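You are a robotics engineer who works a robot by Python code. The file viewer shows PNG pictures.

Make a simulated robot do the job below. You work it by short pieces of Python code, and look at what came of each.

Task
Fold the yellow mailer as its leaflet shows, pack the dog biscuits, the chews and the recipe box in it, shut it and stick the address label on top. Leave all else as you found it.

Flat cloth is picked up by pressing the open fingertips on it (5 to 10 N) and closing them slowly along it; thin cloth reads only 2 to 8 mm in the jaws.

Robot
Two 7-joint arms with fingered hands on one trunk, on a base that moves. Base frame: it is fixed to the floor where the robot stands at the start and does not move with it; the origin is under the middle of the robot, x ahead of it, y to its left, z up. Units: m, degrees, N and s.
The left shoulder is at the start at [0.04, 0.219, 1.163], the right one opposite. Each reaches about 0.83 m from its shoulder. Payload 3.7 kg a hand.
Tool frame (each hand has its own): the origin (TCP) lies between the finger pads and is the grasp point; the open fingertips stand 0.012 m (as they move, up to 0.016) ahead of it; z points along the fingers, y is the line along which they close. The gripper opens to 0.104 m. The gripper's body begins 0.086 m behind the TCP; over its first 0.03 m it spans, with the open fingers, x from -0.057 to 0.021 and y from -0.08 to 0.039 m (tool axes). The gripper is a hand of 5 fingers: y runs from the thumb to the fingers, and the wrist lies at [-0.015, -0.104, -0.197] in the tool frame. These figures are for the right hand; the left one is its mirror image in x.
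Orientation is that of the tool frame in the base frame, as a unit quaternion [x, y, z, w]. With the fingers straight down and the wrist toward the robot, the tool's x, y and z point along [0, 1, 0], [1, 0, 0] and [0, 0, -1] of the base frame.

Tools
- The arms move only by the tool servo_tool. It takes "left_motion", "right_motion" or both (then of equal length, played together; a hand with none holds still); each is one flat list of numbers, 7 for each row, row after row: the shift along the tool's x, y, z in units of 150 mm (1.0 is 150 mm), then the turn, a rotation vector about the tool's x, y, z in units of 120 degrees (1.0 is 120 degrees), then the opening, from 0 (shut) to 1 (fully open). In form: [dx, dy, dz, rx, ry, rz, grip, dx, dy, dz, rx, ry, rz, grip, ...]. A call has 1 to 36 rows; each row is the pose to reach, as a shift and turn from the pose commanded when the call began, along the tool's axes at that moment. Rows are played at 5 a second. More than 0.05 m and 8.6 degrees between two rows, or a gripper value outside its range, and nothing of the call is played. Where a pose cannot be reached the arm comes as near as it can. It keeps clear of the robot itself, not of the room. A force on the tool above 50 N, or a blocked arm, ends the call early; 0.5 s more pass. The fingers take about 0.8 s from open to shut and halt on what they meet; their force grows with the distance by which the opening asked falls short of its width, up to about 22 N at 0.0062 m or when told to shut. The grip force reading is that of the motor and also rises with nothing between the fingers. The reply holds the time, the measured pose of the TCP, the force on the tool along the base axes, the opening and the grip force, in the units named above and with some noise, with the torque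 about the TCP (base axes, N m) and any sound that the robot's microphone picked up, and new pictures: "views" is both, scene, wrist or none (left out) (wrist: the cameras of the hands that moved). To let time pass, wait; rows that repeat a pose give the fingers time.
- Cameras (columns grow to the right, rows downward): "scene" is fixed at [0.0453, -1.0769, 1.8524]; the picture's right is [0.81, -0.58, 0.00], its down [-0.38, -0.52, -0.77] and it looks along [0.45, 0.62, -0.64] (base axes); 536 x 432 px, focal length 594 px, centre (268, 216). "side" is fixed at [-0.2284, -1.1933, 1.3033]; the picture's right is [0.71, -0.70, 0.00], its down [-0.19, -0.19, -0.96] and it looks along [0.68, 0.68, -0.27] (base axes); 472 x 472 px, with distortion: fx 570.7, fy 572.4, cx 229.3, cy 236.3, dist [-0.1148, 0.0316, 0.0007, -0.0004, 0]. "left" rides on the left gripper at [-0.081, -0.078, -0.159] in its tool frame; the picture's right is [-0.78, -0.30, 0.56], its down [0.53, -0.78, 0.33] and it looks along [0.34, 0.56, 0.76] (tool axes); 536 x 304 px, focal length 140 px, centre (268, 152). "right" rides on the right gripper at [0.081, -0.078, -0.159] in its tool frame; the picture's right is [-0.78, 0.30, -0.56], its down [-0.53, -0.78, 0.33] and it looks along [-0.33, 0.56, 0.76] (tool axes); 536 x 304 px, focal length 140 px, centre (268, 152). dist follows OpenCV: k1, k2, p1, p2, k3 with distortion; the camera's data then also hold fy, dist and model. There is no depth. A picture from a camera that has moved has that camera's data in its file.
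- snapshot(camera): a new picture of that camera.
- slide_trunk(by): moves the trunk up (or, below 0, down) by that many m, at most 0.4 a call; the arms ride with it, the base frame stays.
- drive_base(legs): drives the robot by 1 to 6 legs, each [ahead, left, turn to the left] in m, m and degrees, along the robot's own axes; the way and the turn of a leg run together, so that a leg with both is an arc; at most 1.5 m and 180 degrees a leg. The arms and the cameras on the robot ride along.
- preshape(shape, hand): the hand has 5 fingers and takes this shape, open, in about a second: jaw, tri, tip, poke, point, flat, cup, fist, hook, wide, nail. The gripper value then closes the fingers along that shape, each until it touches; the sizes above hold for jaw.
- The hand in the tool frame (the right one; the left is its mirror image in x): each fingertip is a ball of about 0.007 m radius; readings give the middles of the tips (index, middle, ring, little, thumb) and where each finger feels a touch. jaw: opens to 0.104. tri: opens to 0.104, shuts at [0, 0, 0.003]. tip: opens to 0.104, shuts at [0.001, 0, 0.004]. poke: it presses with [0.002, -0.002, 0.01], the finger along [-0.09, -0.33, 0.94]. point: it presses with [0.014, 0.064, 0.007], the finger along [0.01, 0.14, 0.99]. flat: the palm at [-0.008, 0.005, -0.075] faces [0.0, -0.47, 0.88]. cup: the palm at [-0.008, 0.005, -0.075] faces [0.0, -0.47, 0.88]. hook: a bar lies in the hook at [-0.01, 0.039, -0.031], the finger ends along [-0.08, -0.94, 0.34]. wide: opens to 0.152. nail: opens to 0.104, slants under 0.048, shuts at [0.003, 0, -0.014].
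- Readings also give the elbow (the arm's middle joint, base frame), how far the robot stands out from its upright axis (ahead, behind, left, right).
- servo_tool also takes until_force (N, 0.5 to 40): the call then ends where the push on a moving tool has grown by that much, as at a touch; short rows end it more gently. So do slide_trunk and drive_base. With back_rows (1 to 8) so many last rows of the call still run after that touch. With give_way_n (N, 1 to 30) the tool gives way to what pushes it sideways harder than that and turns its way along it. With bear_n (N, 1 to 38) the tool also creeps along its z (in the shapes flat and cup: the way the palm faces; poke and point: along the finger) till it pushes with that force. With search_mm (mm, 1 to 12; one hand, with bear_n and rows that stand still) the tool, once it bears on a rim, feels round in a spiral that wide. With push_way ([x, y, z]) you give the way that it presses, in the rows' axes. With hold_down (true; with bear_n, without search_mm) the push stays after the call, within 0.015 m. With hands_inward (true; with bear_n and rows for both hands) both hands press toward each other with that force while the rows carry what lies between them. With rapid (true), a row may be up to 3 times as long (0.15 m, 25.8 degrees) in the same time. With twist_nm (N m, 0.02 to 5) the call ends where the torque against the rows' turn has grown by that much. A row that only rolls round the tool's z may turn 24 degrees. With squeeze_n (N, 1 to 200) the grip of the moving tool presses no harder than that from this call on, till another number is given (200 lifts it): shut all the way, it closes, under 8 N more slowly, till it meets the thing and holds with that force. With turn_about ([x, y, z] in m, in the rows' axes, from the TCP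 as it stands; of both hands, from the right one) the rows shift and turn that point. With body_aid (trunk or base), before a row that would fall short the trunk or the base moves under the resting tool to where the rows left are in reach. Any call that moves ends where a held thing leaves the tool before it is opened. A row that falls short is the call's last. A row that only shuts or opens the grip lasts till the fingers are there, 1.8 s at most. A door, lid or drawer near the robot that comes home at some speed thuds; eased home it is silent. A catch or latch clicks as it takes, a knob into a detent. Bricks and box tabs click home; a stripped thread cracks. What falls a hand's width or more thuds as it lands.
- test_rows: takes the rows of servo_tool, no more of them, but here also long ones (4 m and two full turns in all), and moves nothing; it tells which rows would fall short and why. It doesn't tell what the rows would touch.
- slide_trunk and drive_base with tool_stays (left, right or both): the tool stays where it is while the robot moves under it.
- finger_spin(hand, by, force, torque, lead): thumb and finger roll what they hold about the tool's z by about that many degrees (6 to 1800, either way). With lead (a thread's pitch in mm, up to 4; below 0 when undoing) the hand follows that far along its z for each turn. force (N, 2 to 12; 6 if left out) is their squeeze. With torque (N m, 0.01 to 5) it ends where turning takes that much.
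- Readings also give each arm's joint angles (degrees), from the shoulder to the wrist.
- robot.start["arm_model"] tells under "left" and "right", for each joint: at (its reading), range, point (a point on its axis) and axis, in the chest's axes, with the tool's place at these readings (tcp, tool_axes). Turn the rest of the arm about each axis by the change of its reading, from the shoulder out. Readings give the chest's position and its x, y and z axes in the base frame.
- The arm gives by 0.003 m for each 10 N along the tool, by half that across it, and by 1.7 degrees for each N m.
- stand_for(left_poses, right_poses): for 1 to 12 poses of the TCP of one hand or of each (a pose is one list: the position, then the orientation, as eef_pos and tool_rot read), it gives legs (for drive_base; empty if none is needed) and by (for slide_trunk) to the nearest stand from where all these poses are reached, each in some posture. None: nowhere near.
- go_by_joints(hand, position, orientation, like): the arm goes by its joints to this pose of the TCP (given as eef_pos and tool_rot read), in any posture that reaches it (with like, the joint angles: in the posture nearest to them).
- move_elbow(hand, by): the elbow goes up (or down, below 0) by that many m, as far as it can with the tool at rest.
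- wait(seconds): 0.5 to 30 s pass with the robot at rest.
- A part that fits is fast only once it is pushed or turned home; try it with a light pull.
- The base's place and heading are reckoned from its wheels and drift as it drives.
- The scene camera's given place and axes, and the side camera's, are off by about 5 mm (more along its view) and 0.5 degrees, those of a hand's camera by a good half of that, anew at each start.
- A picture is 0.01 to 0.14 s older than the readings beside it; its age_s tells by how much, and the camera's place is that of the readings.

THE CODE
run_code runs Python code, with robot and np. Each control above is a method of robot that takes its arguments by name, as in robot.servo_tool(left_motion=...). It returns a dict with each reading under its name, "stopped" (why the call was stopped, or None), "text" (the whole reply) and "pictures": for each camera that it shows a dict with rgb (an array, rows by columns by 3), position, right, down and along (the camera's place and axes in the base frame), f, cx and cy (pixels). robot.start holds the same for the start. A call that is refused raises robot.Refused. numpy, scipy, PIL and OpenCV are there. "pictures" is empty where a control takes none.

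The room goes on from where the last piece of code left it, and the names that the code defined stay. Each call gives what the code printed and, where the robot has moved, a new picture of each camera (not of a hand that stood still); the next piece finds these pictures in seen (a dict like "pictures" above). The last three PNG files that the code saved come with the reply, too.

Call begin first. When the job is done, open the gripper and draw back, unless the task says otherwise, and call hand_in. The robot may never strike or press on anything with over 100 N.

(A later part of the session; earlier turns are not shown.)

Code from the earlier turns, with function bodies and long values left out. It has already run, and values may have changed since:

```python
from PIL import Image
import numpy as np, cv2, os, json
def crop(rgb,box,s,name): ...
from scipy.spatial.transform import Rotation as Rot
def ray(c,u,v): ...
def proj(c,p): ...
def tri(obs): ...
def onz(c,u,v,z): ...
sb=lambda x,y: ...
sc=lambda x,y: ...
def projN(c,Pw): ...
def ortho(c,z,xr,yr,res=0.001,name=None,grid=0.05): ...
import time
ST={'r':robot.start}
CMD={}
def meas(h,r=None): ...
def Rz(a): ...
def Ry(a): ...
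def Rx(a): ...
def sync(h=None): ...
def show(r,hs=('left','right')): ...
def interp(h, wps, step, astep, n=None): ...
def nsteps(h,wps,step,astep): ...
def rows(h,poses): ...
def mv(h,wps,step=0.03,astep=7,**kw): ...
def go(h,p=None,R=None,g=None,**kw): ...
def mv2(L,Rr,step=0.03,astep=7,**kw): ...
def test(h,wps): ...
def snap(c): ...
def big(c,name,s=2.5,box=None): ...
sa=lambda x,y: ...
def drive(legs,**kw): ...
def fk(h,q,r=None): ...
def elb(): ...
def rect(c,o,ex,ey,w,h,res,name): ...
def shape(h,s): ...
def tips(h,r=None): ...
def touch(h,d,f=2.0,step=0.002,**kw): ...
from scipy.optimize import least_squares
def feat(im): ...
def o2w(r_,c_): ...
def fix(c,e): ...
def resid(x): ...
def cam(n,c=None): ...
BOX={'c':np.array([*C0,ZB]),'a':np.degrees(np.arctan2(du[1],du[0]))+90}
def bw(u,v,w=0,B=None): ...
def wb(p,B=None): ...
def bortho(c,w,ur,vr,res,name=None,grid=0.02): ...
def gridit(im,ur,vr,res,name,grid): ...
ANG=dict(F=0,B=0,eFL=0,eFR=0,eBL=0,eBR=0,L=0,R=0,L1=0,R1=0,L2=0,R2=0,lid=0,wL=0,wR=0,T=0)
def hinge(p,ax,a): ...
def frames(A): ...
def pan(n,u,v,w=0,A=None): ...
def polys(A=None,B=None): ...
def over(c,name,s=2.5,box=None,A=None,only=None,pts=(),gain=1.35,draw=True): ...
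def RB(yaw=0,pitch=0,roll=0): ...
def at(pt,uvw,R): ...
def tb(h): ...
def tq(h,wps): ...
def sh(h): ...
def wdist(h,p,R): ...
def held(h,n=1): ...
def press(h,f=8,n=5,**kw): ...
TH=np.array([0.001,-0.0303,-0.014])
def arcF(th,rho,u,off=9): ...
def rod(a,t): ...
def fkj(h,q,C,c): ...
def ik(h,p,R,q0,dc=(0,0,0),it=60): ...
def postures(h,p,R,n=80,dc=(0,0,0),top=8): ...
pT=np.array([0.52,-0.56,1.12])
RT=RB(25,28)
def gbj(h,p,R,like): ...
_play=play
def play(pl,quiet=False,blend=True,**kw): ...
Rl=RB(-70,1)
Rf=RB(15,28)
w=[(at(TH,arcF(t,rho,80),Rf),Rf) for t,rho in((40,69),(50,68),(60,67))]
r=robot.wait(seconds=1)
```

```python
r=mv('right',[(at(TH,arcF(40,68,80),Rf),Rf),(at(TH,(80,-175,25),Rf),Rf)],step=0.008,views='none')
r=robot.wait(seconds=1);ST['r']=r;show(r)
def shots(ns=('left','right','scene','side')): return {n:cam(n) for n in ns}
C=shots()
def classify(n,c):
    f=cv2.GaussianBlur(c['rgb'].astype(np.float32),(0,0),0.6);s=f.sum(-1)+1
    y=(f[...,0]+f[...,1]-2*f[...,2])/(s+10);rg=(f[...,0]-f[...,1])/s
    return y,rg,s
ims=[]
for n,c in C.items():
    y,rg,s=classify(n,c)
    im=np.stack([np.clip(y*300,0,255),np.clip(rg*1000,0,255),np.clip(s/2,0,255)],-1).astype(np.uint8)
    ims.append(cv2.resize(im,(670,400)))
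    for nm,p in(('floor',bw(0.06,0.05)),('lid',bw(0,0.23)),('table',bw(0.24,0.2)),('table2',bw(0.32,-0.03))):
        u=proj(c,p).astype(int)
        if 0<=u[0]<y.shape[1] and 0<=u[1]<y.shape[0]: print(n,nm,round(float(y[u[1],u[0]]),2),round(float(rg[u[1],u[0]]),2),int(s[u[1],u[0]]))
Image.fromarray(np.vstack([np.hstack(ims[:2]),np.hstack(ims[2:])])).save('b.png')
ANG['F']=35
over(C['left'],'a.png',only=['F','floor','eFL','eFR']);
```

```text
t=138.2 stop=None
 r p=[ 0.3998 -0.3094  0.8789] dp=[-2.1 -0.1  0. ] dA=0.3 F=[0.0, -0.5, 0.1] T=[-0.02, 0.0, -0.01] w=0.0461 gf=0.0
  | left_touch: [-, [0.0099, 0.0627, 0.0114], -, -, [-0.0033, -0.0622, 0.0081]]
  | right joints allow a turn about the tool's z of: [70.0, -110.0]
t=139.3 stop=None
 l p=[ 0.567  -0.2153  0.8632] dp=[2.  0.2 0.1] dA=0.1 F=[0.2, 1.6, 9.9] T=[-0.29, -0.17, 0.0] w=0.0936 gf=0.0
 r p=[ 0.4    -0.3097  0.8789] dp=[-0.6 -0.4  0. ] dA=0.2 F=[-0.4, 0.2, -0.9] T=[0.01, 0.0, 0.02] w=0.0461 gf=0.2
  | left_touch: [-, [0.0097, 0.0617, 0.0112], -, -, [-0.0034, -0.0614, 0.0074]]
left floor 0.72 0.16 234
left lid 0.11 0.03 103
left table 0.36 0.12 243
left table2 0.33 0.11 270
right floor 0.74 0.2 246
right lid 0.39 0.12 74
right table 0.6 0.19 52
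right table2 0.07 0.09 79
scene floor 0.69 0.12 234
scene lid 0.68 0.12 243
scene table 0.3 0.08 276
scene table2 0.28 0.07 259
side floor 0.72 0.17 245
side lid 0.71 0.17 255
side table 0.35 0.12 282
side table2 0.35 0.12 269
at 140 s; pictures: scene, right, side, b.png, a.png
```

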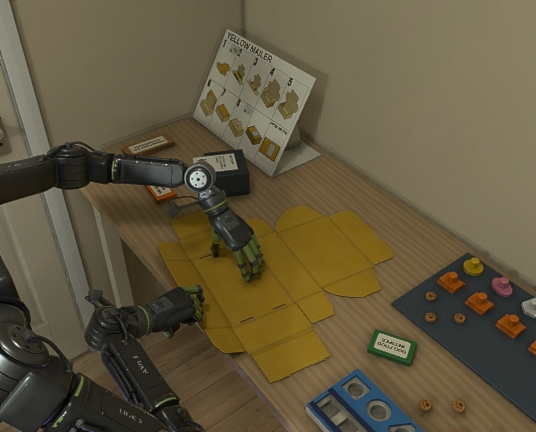

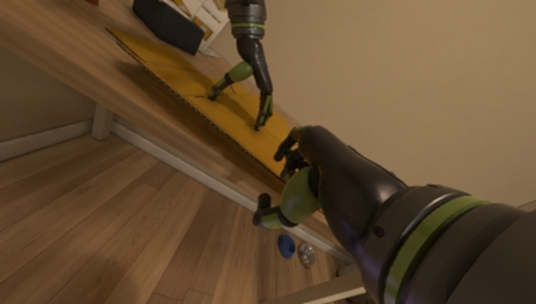

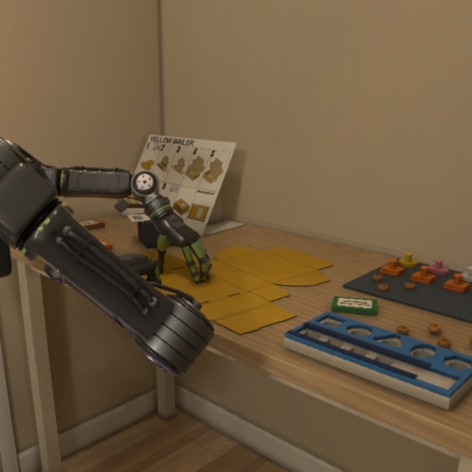

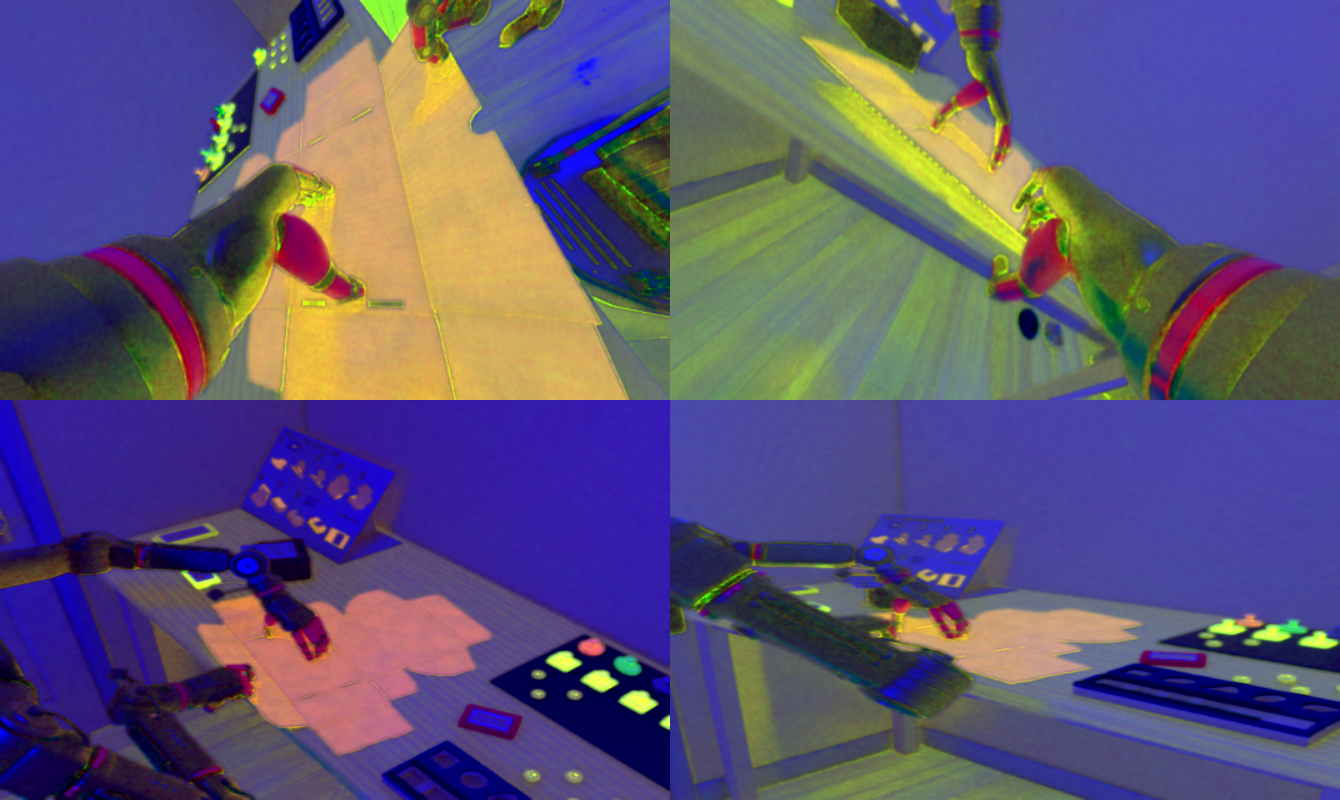

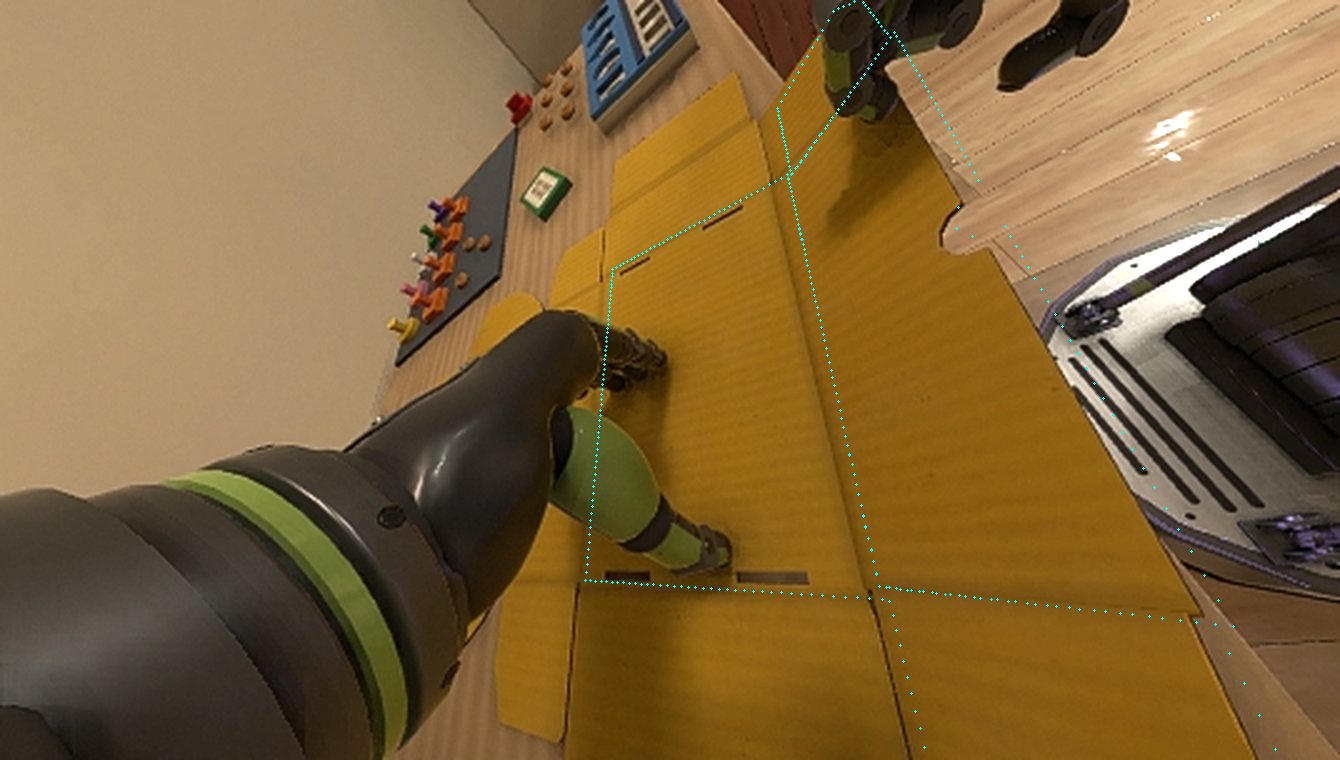

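```python
from scipy.ndimage import map_coordinates, distance_transform_edt
OWN=np.array([(0,196),(80,186),(140,174),(215,122),(238,120),(243,135),(282,160),(284,200),(262,222),(222,222),(195,250),(160,304),(0,304)])
def prep(n,c):
    y,rg,s=classify(n,c)
    Y=(y>0.54)&(rg>0.07)&(rg<0.235)&(s>105);Bg=(y<0.50)&(s>185)
    if n in('left','right'):
        m=np.zeros(y.shape,np.uint8);o=OWN.copy()
        if n=='right':o[:,0]=536-o[:,0]
        cv2.fillPoly(m,[o.astype(np.int32)],1);Bg&=m==0
    Y=cv2.morphologyEx(Y.astype(np.uint8),cv2.MORPH_OPEN,np.ones((3,3),np.uint8))>0
    Bg=cv2.morphologyEx(Bg.astype(np.uint8),cv2.MORPH_OPEN,np.ones((3,3),np.uint8))>0
    dt=np.maximum(distance_transform_edt(Bg)-0.3,0)
    edge=Y&~(cv2.erode(Y.astype(np.uint8),np.ones((3,3),np.uint8))>0)
    v,u=np.nonzero(edge);return dt,np.stack([u,v],-1).astype(float)
def clipz(c,pl):
    z=(pl-c['position'])@c['along']-0.015;o=[]
    for i in range(len(pl)):
        j=(i+1)%len(pl)
        if z[i]>0:o.append(pl[i])
        if z[i]*z[j]<0:o.append(pl[i]+(pl[j]-pl[i])*z[i]/(z[i]-z[j]))
    return np.array(o)
def outdist(c,PL,pts):
    best=np.full(len(pts),1e3)
    for pl in PL.values():
        pl=clipz(c,pl)
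        if len(pl)<3:continue
        a=np.stack(projN(c,pl),-1);b=np.roll(a,-1,0);e=b-a;d=pts[:,None]-a[None]
        t=np.clip((d*e).sum(-1)/((e*e).sum(-1)+1e-9),0,1);ds=np.linalg.norm(d-t[...,None]*e,axis=-1).min(1)
        cr=((a[:,1]>pts[:,1:])!=(b[:,1]>pts[:,1:]))&(pts[:,:1]<e[:,0]*(pts[:,1:]-a[:,1])/(e[:,1]+1e-12)+a[:,0])
        best=np.minimum(best,np.where(cr.sum(1)%2==1,0,ds))
    return best
def fit(C,keys=(),pose=True,near=25,apply=True,picks=()):
    PP={};PL0=polys()
    for n,c in C.items():
        dt,pts=prep(n.split('#')[0],c);pts=pts[outdist(c,PL0,pts)<near];PP[n]=(dt,pts[::max(1,len(pts)//350)])
    NS={n:[max(1,int(np.linalg.norm(a-b)/0.012)) for a,b in zip(pl,np.roll(pl,-1,0))] for n,pl in PL0.items()}
    def unpack(x):
        A=dict(ANG);B=dict(BOX)
        if pose:B={'c':BOX['c']+[x[0]/1000,x[1]/1000,0],'a':BOX['a']+x[2]/3}
        for i,k in enumerate(keys):A[k]=ANG[k]+x[3+i]
        return A,B
    def f(x):
        A,B=unpack(x);PL=polys(A,B);o=[x*0.01]
        sp=np.vstack([np.linspace(a,b,k,endpoint=False) for n,pl in PL.items() for a,b,k in zip(pl,np.roll(pl,-1,0),NS[n])])
        for n,c in C.items():
            dt,pts=PP[n];u,v=projN(c,sp);wt=1.0 if n[0] in'lr' else 1.5
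            o.append(wt*map_coordinates(dt,[v,u],order=1,cval=0))
            if len(pts):o.append(wt*outdist(c,PL,pts))
        for n,uv,pn,pu,pv in picks: o.append(5*(proj(C[n],bw(*pan(pn,pu,pv,0,A),B=B))-uv))
        return np.concatenate(o)
    def jac(x):
        J=[]
        for i in range(len(x)):
            d=np.zeros(len(x));d[i]=0.4;J.append((f(x+d)-f(x-d))/0.8)
        return np.array(J).T
    s=least_squares(f,np.zeros(3+len(keys)),jac=jac,loss='cauchy',f_scale=2.0,max_nfev=25,xtol=1e-3,ftol=1e-4)
    A,B=unpack(s.x);print('fit: d=',np.round(s.x[:2],1),'da=%.1f'%(s.x[2]/3),{k:round(float(A[k]),1) for k in keys},'c',B['c'],'a %.1f'%B['a'],'cost %.0f'%s.cost)
    if apply:ANG.update(A);BOX.update(B)
def quad(C,name,only=None,draw=True):
    ims=[]
    for n,c in C.items():
        if n[0] in'lr': im=over(c,None,1.5,only=only,draw=draw)
        else:
            u=proj(c,bw(0,0.03,0.05)).astype(int);im=over(c,None,3,(u[0]-134,u[1]-80,u[0]+134,u[1]+72),only=only,draw=draw)
        ims.append(im)
    if len(ims)%2:ims.append(ims[0]*0)
    Image.fromarray(np.vstack([np.hstack(ims[i:i+2]) for i in range(0,len(ims),2)])).save(name)
t0=time.time();fit(C,['F']);print(time.time()-t0);quad(C,'a.png')
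```

```text
fit: d= [3.8 1.1] da=1.8 {'F': 31.3} c [ 0.5579 -0.2595  0.852 ] a -7.4 cost 1121
1.5690786838531494
at 140 s; pictures: a.png
```

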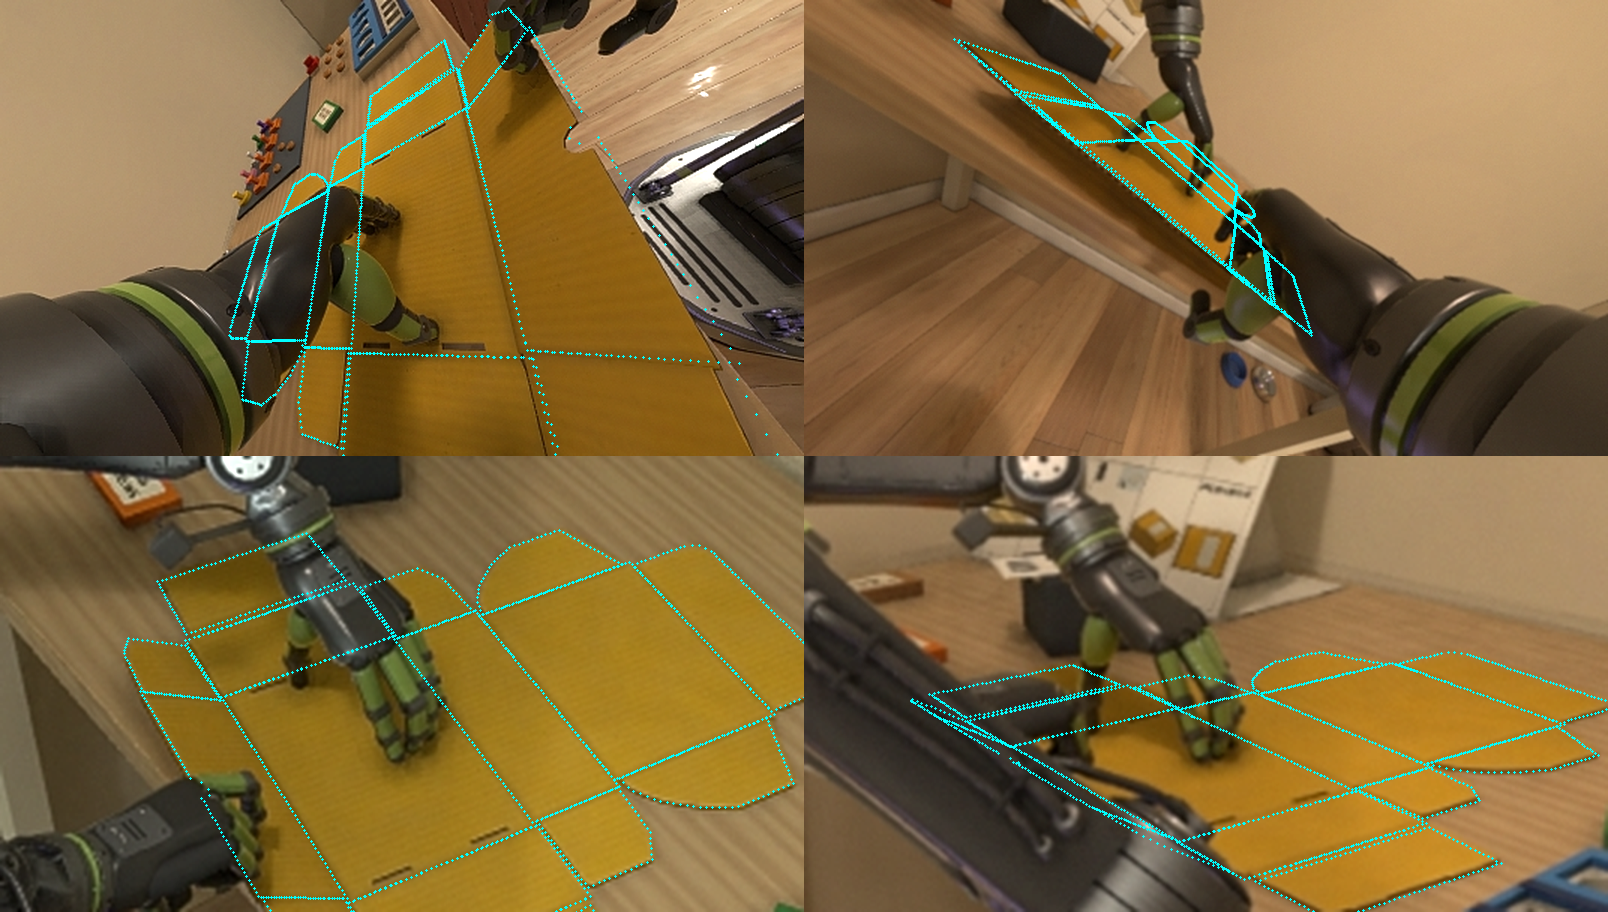

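```python
def seat(h,uv,R,f=20,g=1.0,lift=0.012,pt=(0,0,0)):
    sync(h)
    if lift: go(h,CMD[h][0]+[0,0,lift],step=0.01,views='none',quiet=True)
    mv(h,[(at(pt,(*uv,24),R),R,g),(at(pt,(*uv,14),R),R,g)],step=0.015,views='none',quiet=True)
    press(h,f,n=6,views='none');print(tb(h))
seat('left',(-40,0),RB(-80,1))
Rf=RB(5,28)
w=[(at(TH,arcF(15,72,75),Rf),Rf)]
mv('right',w,step=0.01,views='none',quiet=True)
w=[(at(TH,arcF(t,rho,75),Rf),Rf) for t,rho in((25,70),(40,69),(55,67),(70,66),(80,65),(90,65))]
print(tq('right',w))
r=mv('right',w,step=0.008,views='none',until_force=12);print(tb('right'))
r=robot.wait(seconds=1);ST['r']=r;show(r)
ANG['F']=88;C=shots();fit(C,['F']);quad(C,'a.png')
```

```text
t=145.8 stop=None
 l p=[ 0.564  -0.2212  0.861 ] dp=[0. 0. 0.] dA=0.0 F=[-2.3, 3.9, 20.9] T=[-0.46, -0.12, 0.01] w=0.1039 gf=0.2
  | left_touch: [-, [0.0084, 0.0604, 0.0118], -, -, [-0.0009, -0.0605, 0.0067]]
  | left joints allow a turn about the tool's z of: [30.0, -180.0]
[[ 19.4   5.3   8.2]
 [ 17.7  21.7   7.1]
 [ 15.1  38.4  10.4]
 [  9.6  52.8  29.7]
 [-98.6  -9.9   5.8]]
every row is in reach
t=151.9 stop=None
 r p=[ 0.4969 -0.3251  0.9184] dp=[ 0.6  0.2 -0.5] dA=0.3 F=[-4.1, -0.3, -0.9] T=[0.0, 0.01, -0.02] w=0.0460 gf=0.2
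  | left_touch: [-, [0.0076, 0.0627, 0.0109], -, -, [-0.0038, -0.0641, 0.0075]]
  | right_touch: [-, -, -, -, [-0.0019, -0.026, -0.0058]]
  | right joints allow a turn about the tool's z of: [70.0, -290.0]
[[ 70.3 -32.1  93. ]
 [ 84.3 -76.6 106.7]
 [100.8 -82.  112. ]
 [112.8 -84.8 117.6]
 [ 74.8 -86.2  64.7]]
t=153.1 stop=None
 l p=[ 0.566  -0.2219  0.8619] dp=[ 2.  -0.7  0.9] dA=0.5 F=[0.6, 0.7, 18.9] T=[-0.18, -0.09, 0.17] w=0.0957 gf=0.0
 r p=[ 0.4965 -0.3255  0.9187] dp=[ 0.2 -0.2 -0.2] dA=0.3 F=[-3.9, 0.7, -2.0] T=[0.01, -0.02, 0.01] w=0.0469 gf=0.1
  | left_touch: [-, [0.0085, 0.0631, 0.0119], -, -, [-0.0035, -0.0663, 0.0074]]
  | right_touch: [-, -, -, -, [-0.0021, -0.0273, -0.0065]]
fit: d= [ 2.6 -1. ] da=0.2 {'F': 88.4} c [ 0.5606 -0.2606  0.852 ] a -7.2 cost 234
at 154 s; pictures: scene, right, left, side, a.png
```

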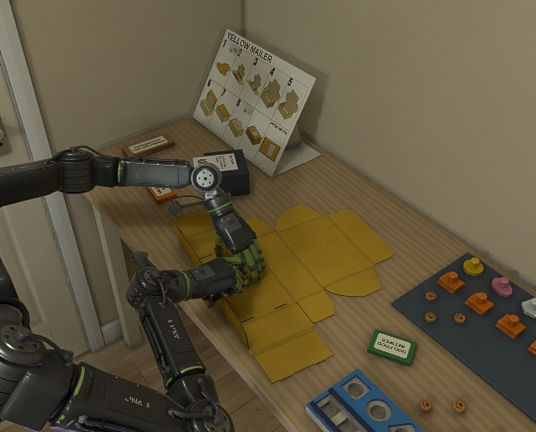

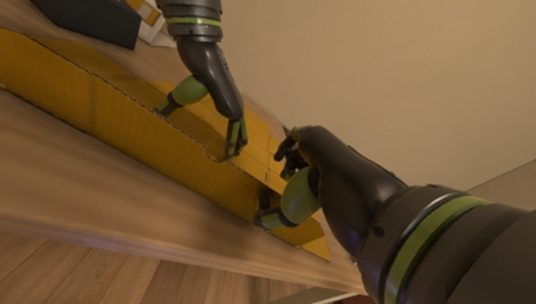

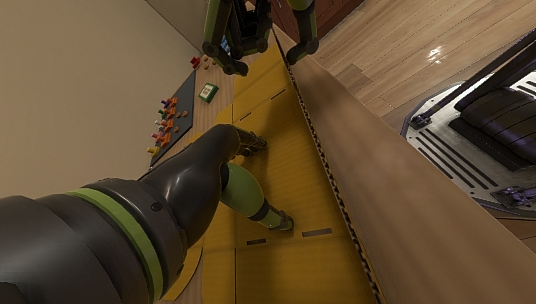

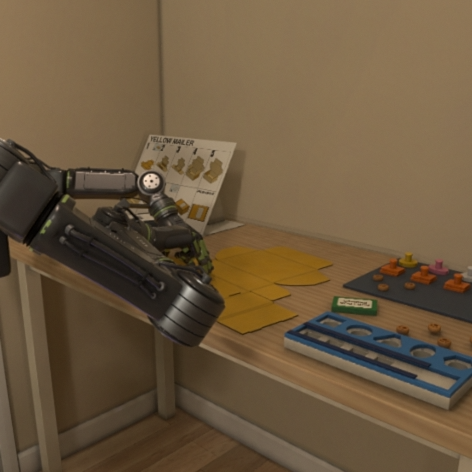

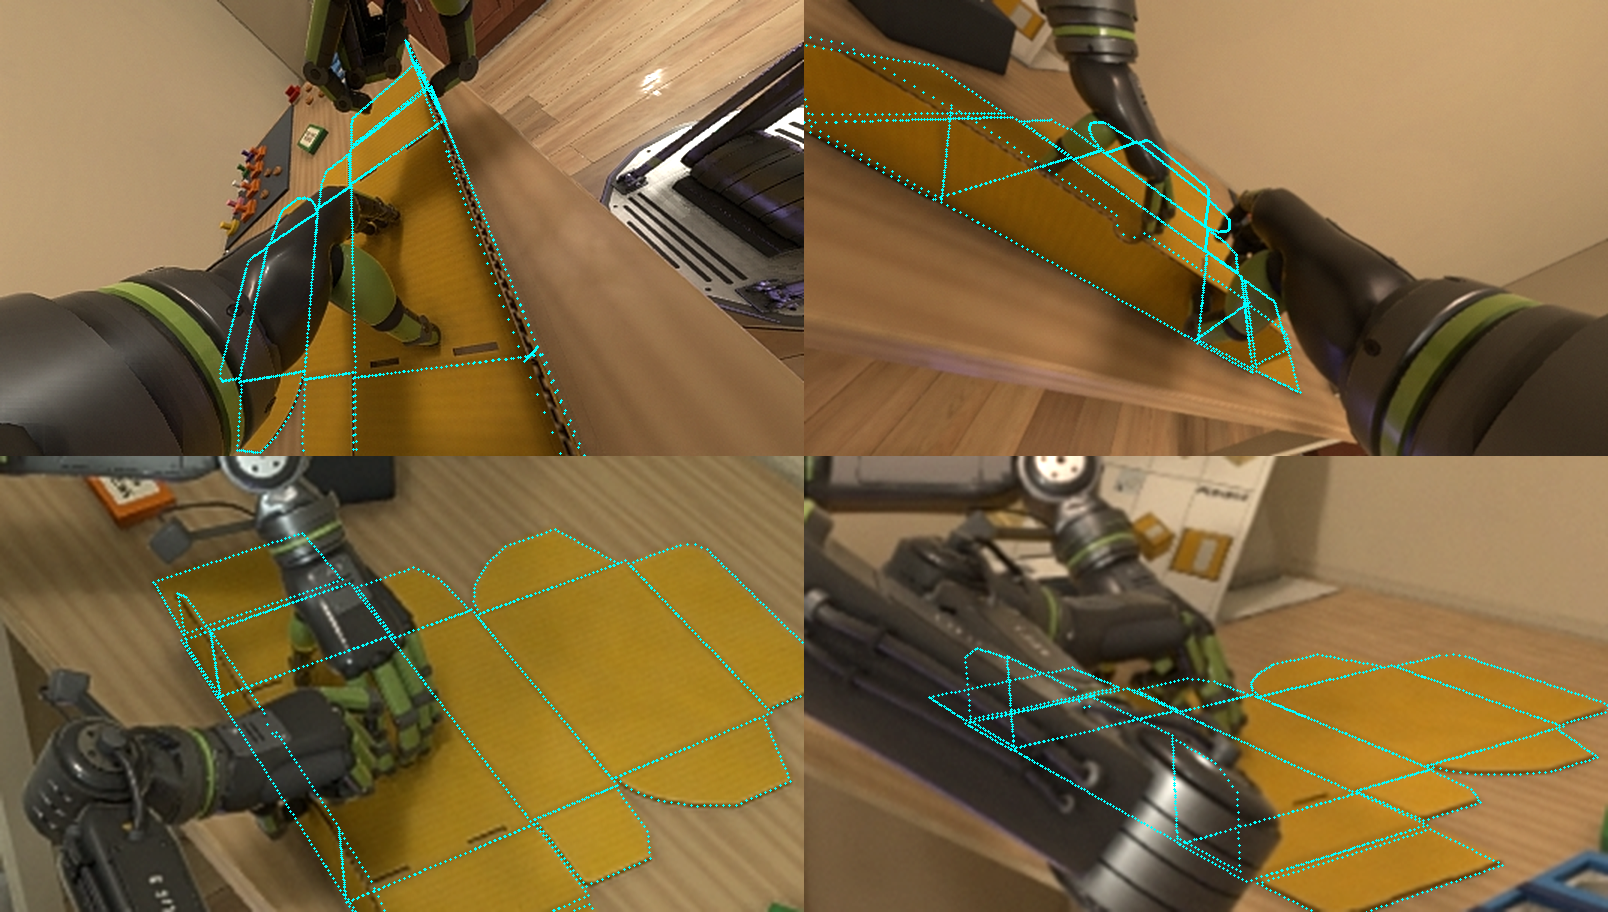

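```python
w=[(at(TH,arcF(t,rho,75,10),Rf),Rf) for t,rho in((100,64),(108,64),(116,64))]
r=mv('right',w,step=0.006,views='none',until_force=8)
r=robot.wait(seconds=1);ST['r']=r;show(r)
ANG['F']=113;C=shots();fit(C,['F'])
w=[(at(TH,arcF(t,rho,75,10),Rf),Rf) for t,rho in((100,64),(85,66),(70,72))]
r=mv('right',w,step=0.008,views='none')
r=robot.wait(seconds=1);ST['r']=r
ANG['F']=90;C=shots();fit(C,['F']);quad(C,'a.png')
```

```text
t=157.4 stop=None
 r p=[ 0.5273 -0.3293  0.9167] dp=[0.3 0.8 0.9] dA=0.3 F=[-2.8, 0.8, 0.8] T=[-0.01, 0.05, -0.03] w=0.0460 gf=0.2
  | left_touch: [-, [0.0078, 0.062, 0.0109], -, -, [-0.0022, -0.0654, 0.0066]]
  | right_touch: [-, -, -, -, [-0.0026, -0.0265, -0.0056]]
  | right joints allow a turn about the tool's z of: [70.0, -270.0]
t=158.5 stop=None
 l p=[ 0.5663 -0.2226  0.8621] dp=[ 2.3 -1.4  1.1] dA=0.3 F=[1.5, 0.0, 18.5] T=[-0.16, -0.09, 0.13] w=0.0956 gf=0.1
 r p=[ 0.5276 -0.3309  0.9159] dp=[ 0.6 -0.8  0.1] dA=0.3 F=[-2.1, 0.7, 1.6] T=[0.0, 0.05, -0.02] w=0.0464 gf=0.0
  | left_touch: [-, [0.0077, 0.0621, 0.0109], -, -, [-0.0029, -0.0663, 0.0062]]
  | right_touch: [-, -, -, -, [-0.0031, -0.0259, -0.0056]]
fit: d= [-0.5  1. ] da=0.0 {'F': 117.4} c [ 0.5601 -0.2596  0.852 ] a -7.1 cost 259
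t=163.0 stop=None
 r p=[ 0.4752 -0.3219  0.9161] dp=[ 1.3  0.7 -2. ] dA=0.4 F=[0.4, 0.4, 0.5] T=[0.03, 0.02, 0.02] w=0.0467 gf=0.0
  | left_touch: [-, [0.0082, 0.0614, 0.0108], -, -, [-0.003, -0.0657, 0.0072]]
  | right joints allow a turn about the tool's z of: [60.0, -310.0]
fit: d= [0.4 0.3] da=-0.0 {'F': 88.9} c [ 0.5605 -0.2593  0.852 ] a -7.2 cost 187
at 165 s; pictures: scene, right, side, a.png
```

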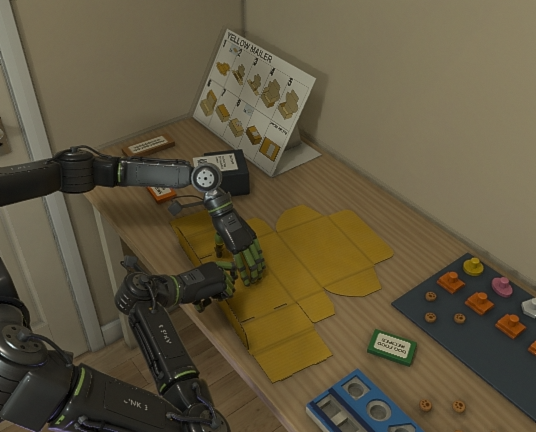

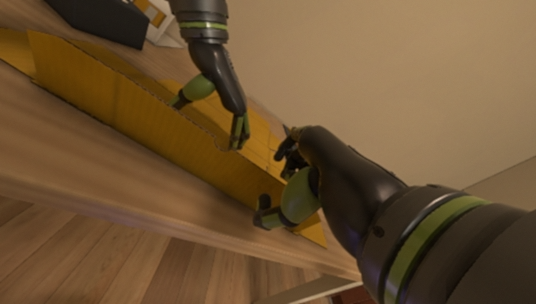

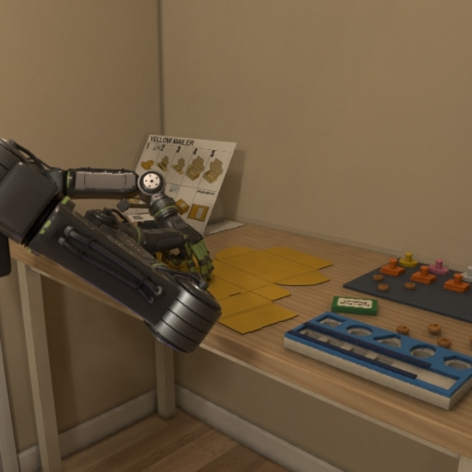

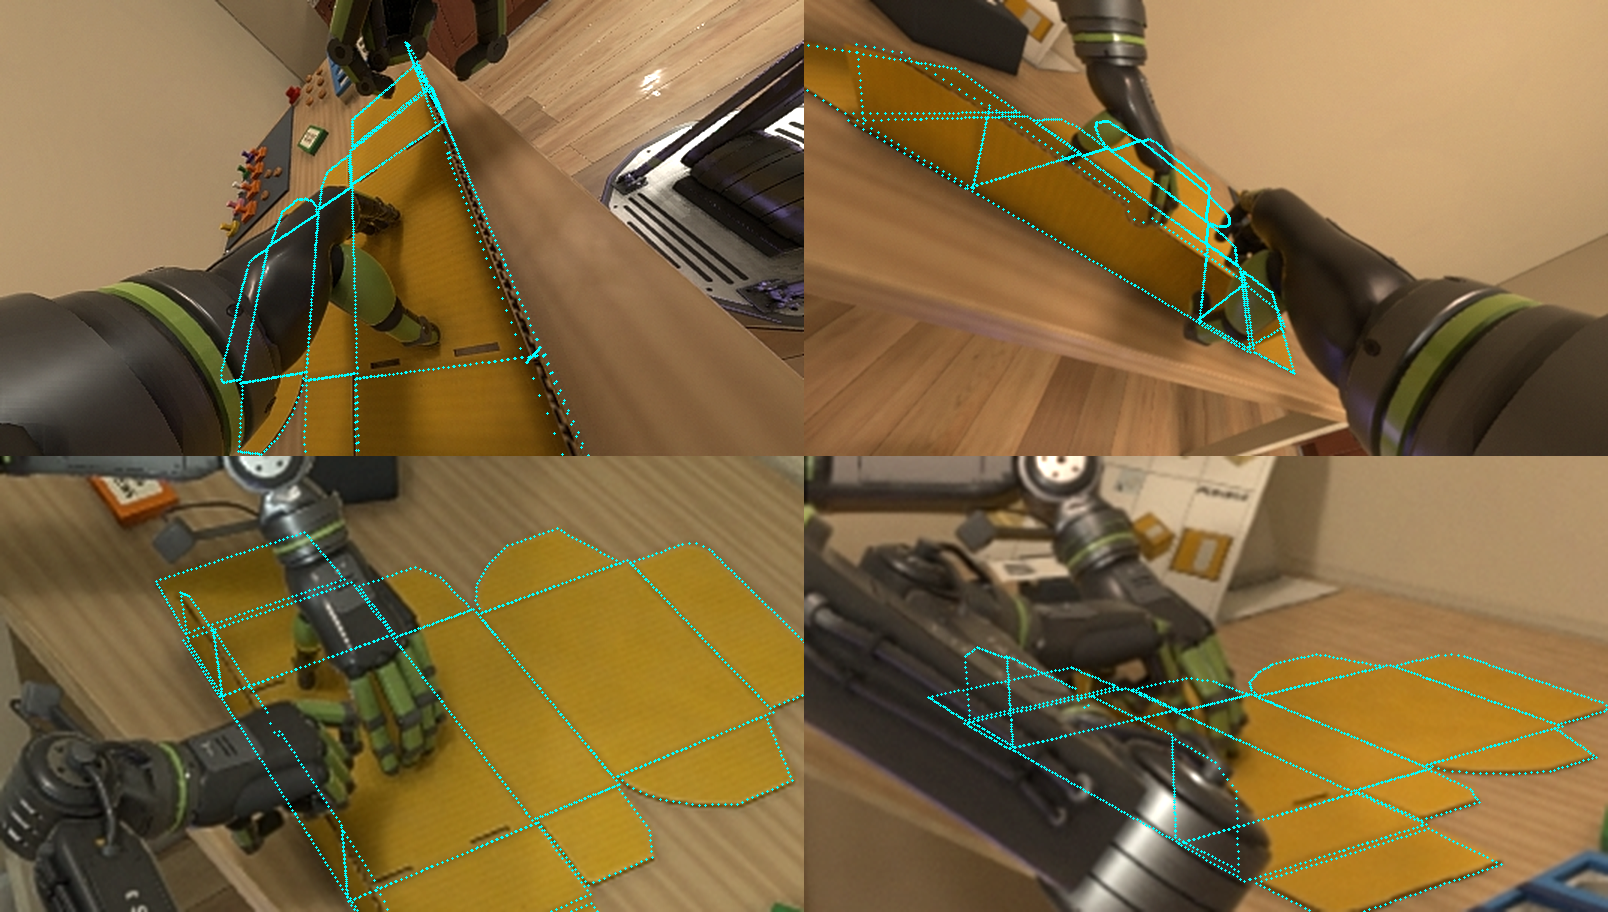

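```python
w=[(at(TH,(75,-115,115),Rf),Rf),(at(TH,(150,-60,170),RB(40,10)),RB(40,10)),(at(TH,(170,-40,190),RB(85,0,-25)),RB(85,0,-25))]
print(tq('right',w))
r=mv('right',w,views='none');elb()
c=cam('right')
pts=[[x,-0.258,z] for x in(0,0.1,0.2,0.3) for z in(0.85,0.7)]
over(c,'a.png',pts=pts,draw=False);
```

```text
every row is in reach
t=170.9 stop=None
 r p=[ 0.5107 -0.3952  1.031 ] dp=[-2.  -0.4  1.3] dA=0.3 F=[0.0, 0.0, 1.0] T=[-0.03, -0.02, 0.01] w=0.0467 gf=0.1
  | left_touch: [-, [0.0079, 0.0616, 0.0116], -, -, [-0.0034, -0.0647, 0.007]]
  | right joints allow a turn about the tool's z of: [100.0, -170.0]
 elbows [0.3295, 0.0494, 1.0801] [0.2566, -0.7015, 1.1201] 
 qL [69.6, 19.5, -75.0, 58.3, 102.0, -63.1, -59.4] qR [70.8, 48.2, -58.6, 110.4, 76.7, -67.1, -28.3] trunk [-0.42, 0.051]
at 171 s; pictures: scene, right, side, a.png
```

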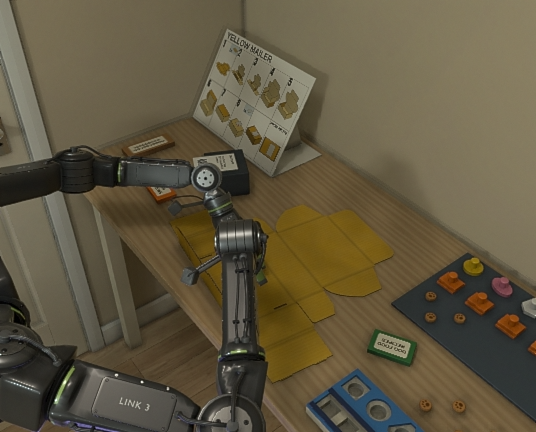

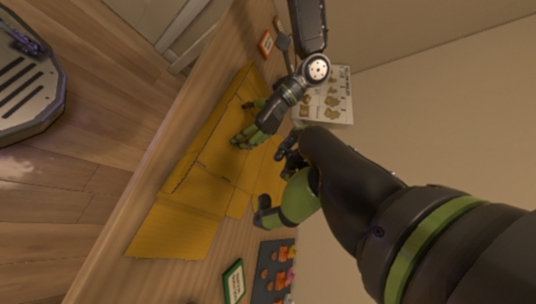

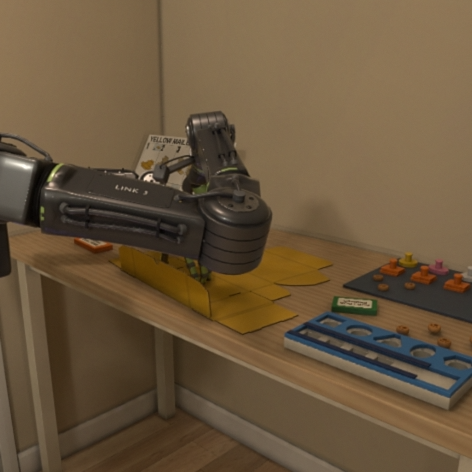

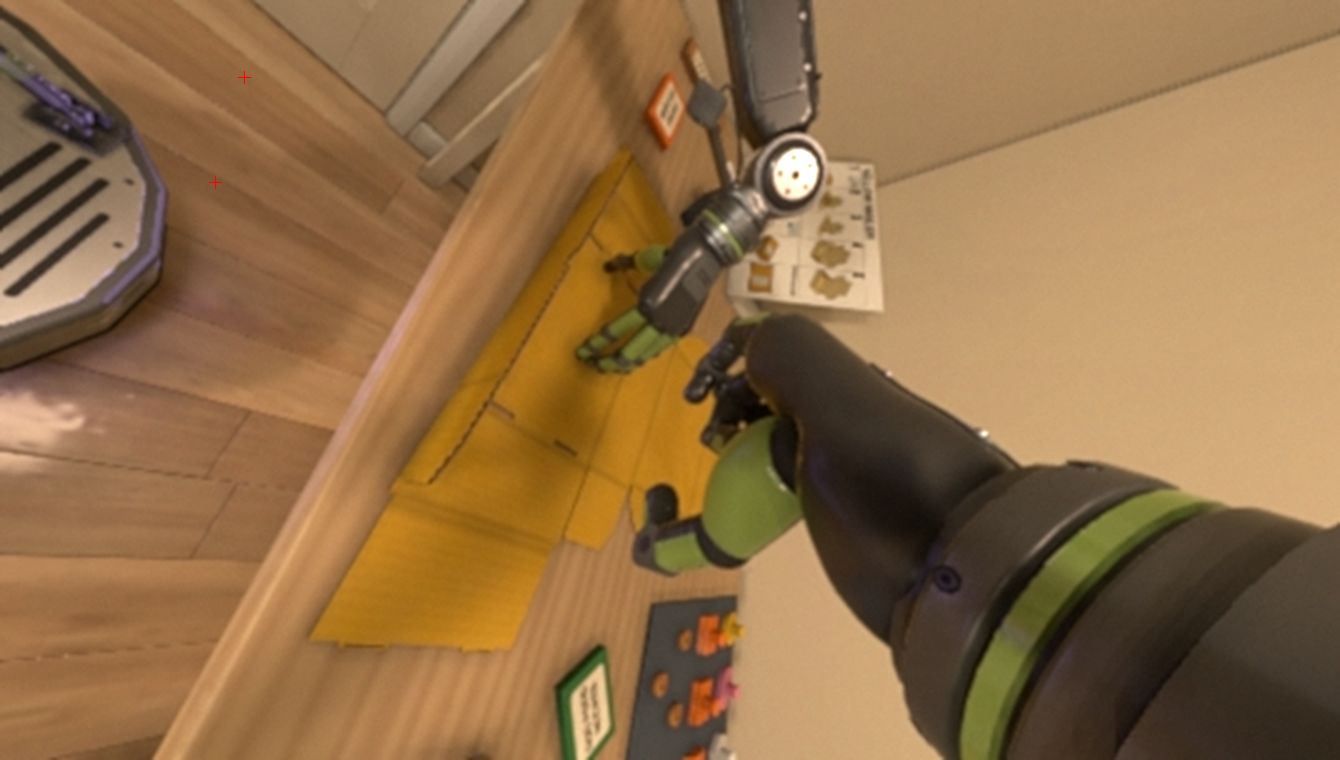

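```python
sync('left')
mv('left',[(CMD['left'][0]+[0,0,0.02],None),(at([0,0,0],(-50,0,130),RB(-70)),RB(-70)),(at([0,0,0],(-200,-70,170),RB(-50)),RB(-50))],step=0.02,views='none',quiet=True)
Rr=RB(50);mv('right',[(at([0,0,0],(200,-70,170),Rr),Rr)],views='none',quiet=True)
C=shots();fit(C,['F'])
r=drive([[0.13,0,0]]);elb()
C=shots()
fit({k:C[k] for k in('scene','side')},['F'],apply=False);fit({'left':C['left']},['F'],apply=False);fit({'right':C['right']},['F'],apply=False);quad(C,'a.png')
```

```text
OFF TARGET left [-2.2279 -0.9732 -8.2   ] 1.174385612378715
fit: d= [ 0.6 -1. ] da=0.0 {'F': 78.1} c [ 0.561  -0.2603  0.852 ] a -7.1 cost 294
t=181.0 stop=None
 l p=[ 0.6449 -0.0528  1.013 ] dp=[0. 0. 0.] dA=0.0 F=[0.5, 0.7, -0.4] T=[0.0, 0.03, -0.01] w=0.1039 gf=0.0
 r p=[ 0.5965 -0.4484  1.0232] dp=[0. 0. 0.] dA=0.0 F=[-0.7, 0.5, 0.8] T=[-0.01, 0.0, -0.02] w=0.0467 gf=0.0
[0.1309, -0.2568, 0.4] [0.592, 0.327, 0.54, 0.557] elbows [0.3667, 0.2114, 1.1593] [0.3417, -0.7353, 1.1287]
 elbows [0.3667, 0.2114, 1.1593] [0.3417, -0.7353, 1.1287] 
 qL [80.7, 54.8, -71.9, 95.8, 97.0, -66.7, -19.1] qR [67.5, 58.3, -54.9, 115.2, 79.3, -72.3, 9.7] trunk [-0.423, 0.049]
fit: d= [-0.8 -0.6] da=0.2 {'F': 85.1} c [ 0.5602 -0.2609  0.852 ] a -6.9 cost 165
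fit: d= [-0.4  0.1] da=0.1 {'F': 85.3} c [ 0.5606 -0.2602  0.852 ] a -7.1 cost 45
fit: d= [ 0.8 -1.8] da=0.0 {'F': 84.6} c [ 0.5619 -0.2621  0.852 ] a -7.1 cost 13
at 181 s; pictures: scene, right, left, side, a.png
```

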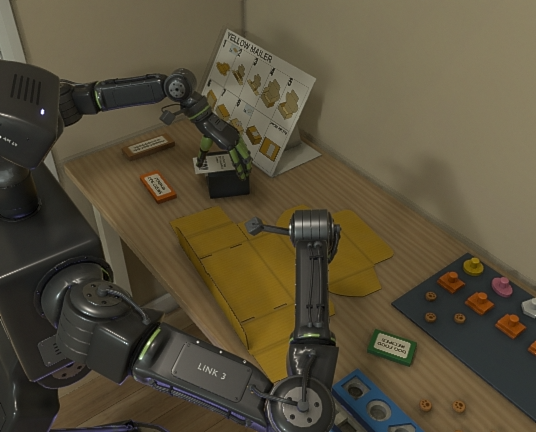

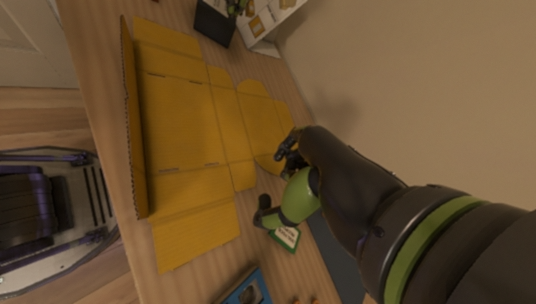

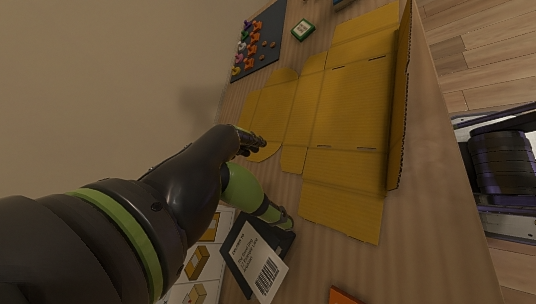

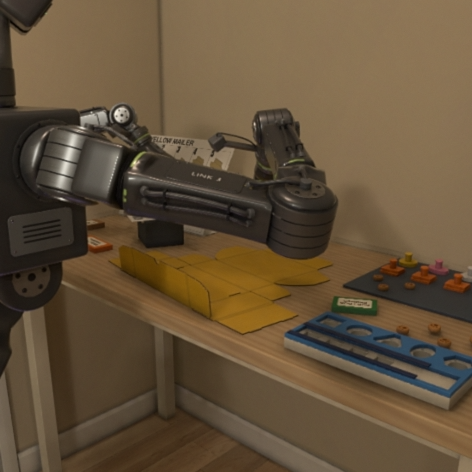

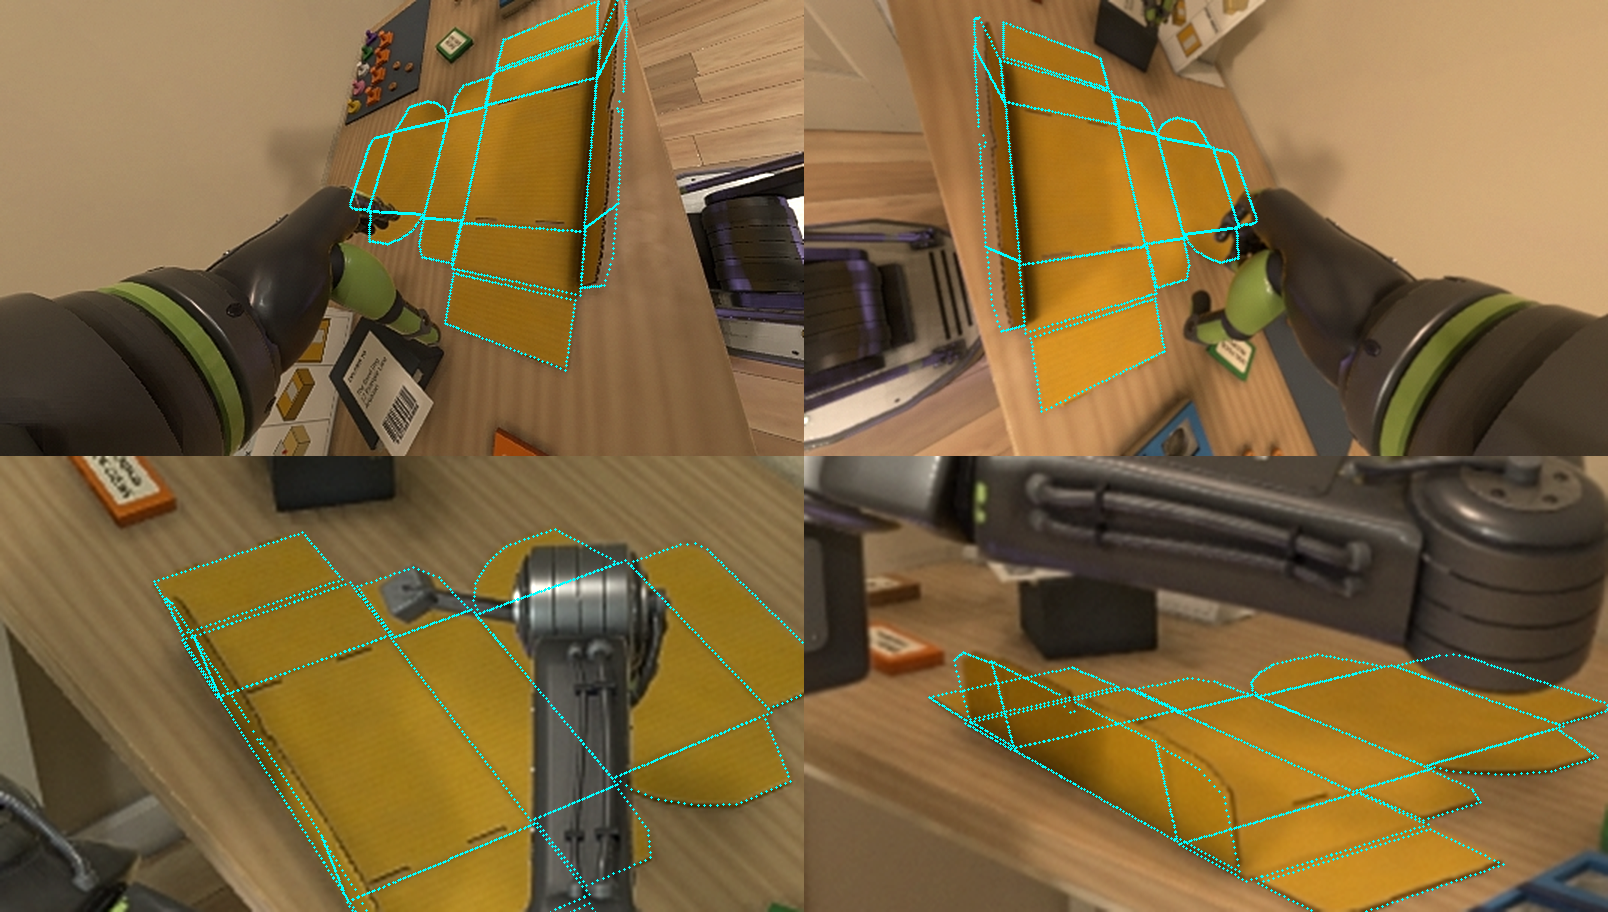

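```python
fit(C,['F'])
Rl=RB(-65,1)
w=[(at([0,0,0],(-20,10,130),Rl),Rl),(at([0,0,0],(-20,10,30),Rl),Rl)];print(tq('left',w))
mv('left',w,views='none',quiet=True)
seat('left',(-20,10),Rl,f=18,lift=0)
Rw=RB(57,7);nin=np.array([-0.839,0.545,0]);E0=np.array([165,202,0.])
w=[(at(TH,E0-20*nin+[0,0,80],Rw),Rw),(at(TH,E0-20*nin+[0,0,16],Rw),Rw)];print(tq('right',w))
mv('right',w,views='none',quiet=True)
r=touch('right',[0,0,-0.016],2.0,step=0.001,views='none');print(tb('right'));elb()
c=cam('right');over(c,'a.png',5,(170,110,400,270),only=['wR'],pts=tips('right')[[0,4]]);
```

```text
fit: d= [-0.4 -0.7] da=0.1 {'F': 85.5} c [ 0.5606 -0.261   0.852 ] a -7.0 cost 233
every row is in reach
t=186.6 stop=None
 l p=[ 0.5739 -0.2415  0.8633] dp=[0. 0. 0.] dA=0.0 F=[-2.6, 3.9, 18.8] T=[-0.42, -0.26, 0.05] w=0.0974 gf=0.1
  | left_touch: [-, [0.0091, 0.0599, 0.0114], -, -, [-0.0013, -0.0621, 0.0072]]
  | left joints allow a turn about the tool's z of: [160.0, -170.0]
[[ 34.1  30.1  10.6]
 [ 26.1  45.6   9.1]
 [ 21.3  60.9  12.6]
 [ 12.1  73.5  31.8]
 [-76.  -15.3   7.8]]
every row is in reach
t=192.3 stop=stopped in row 12 (right hand): the force on the tool changed by as much as was asked; the commanded pose now lies on the row's line, as far along as the tool got
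 r p=[ 0.7507 -0.4408  0.8487] dp=[0. 0. 0.] dA=0.0 F=[-0.1, -0.6, 0.4] T=[-0.02, -0.01, 0.0] w=0.0465 gf=0.1
  | left_touch: [-, [0.009, 0.0621, 0.0103], -, -, [-0.0025, -0.0631, 0.0073]]
  | right joints allow a turn about the tool's z of: [160.0, -40.0]
  | stopped in row 12 (right hand): the force on the tool changed by as much as was asked; the commanded pose now lies on the row's line, as far along as the tool got
[[131.1 225.3  14.2]
 [167.9 213.1  43.4]
 [180.3 224.   51. ]
 [188.  233.   57.7]
 [183.3 191.    6.3]]
 elbows [0.4197, 0.1285, 1.0795] [0.4026, -0.6456, 1.0481] 
 qL [66.1, 35.4, -83.3, 102.7, 73.6, -48.4, -6.9] qR [56.2, 35.0, -56.7, 65.7, 84.4, -51.0, -35.8] trunk [-0.423, 0.049]
at 192 s; pictures: scene, right, left, side, a.png
```

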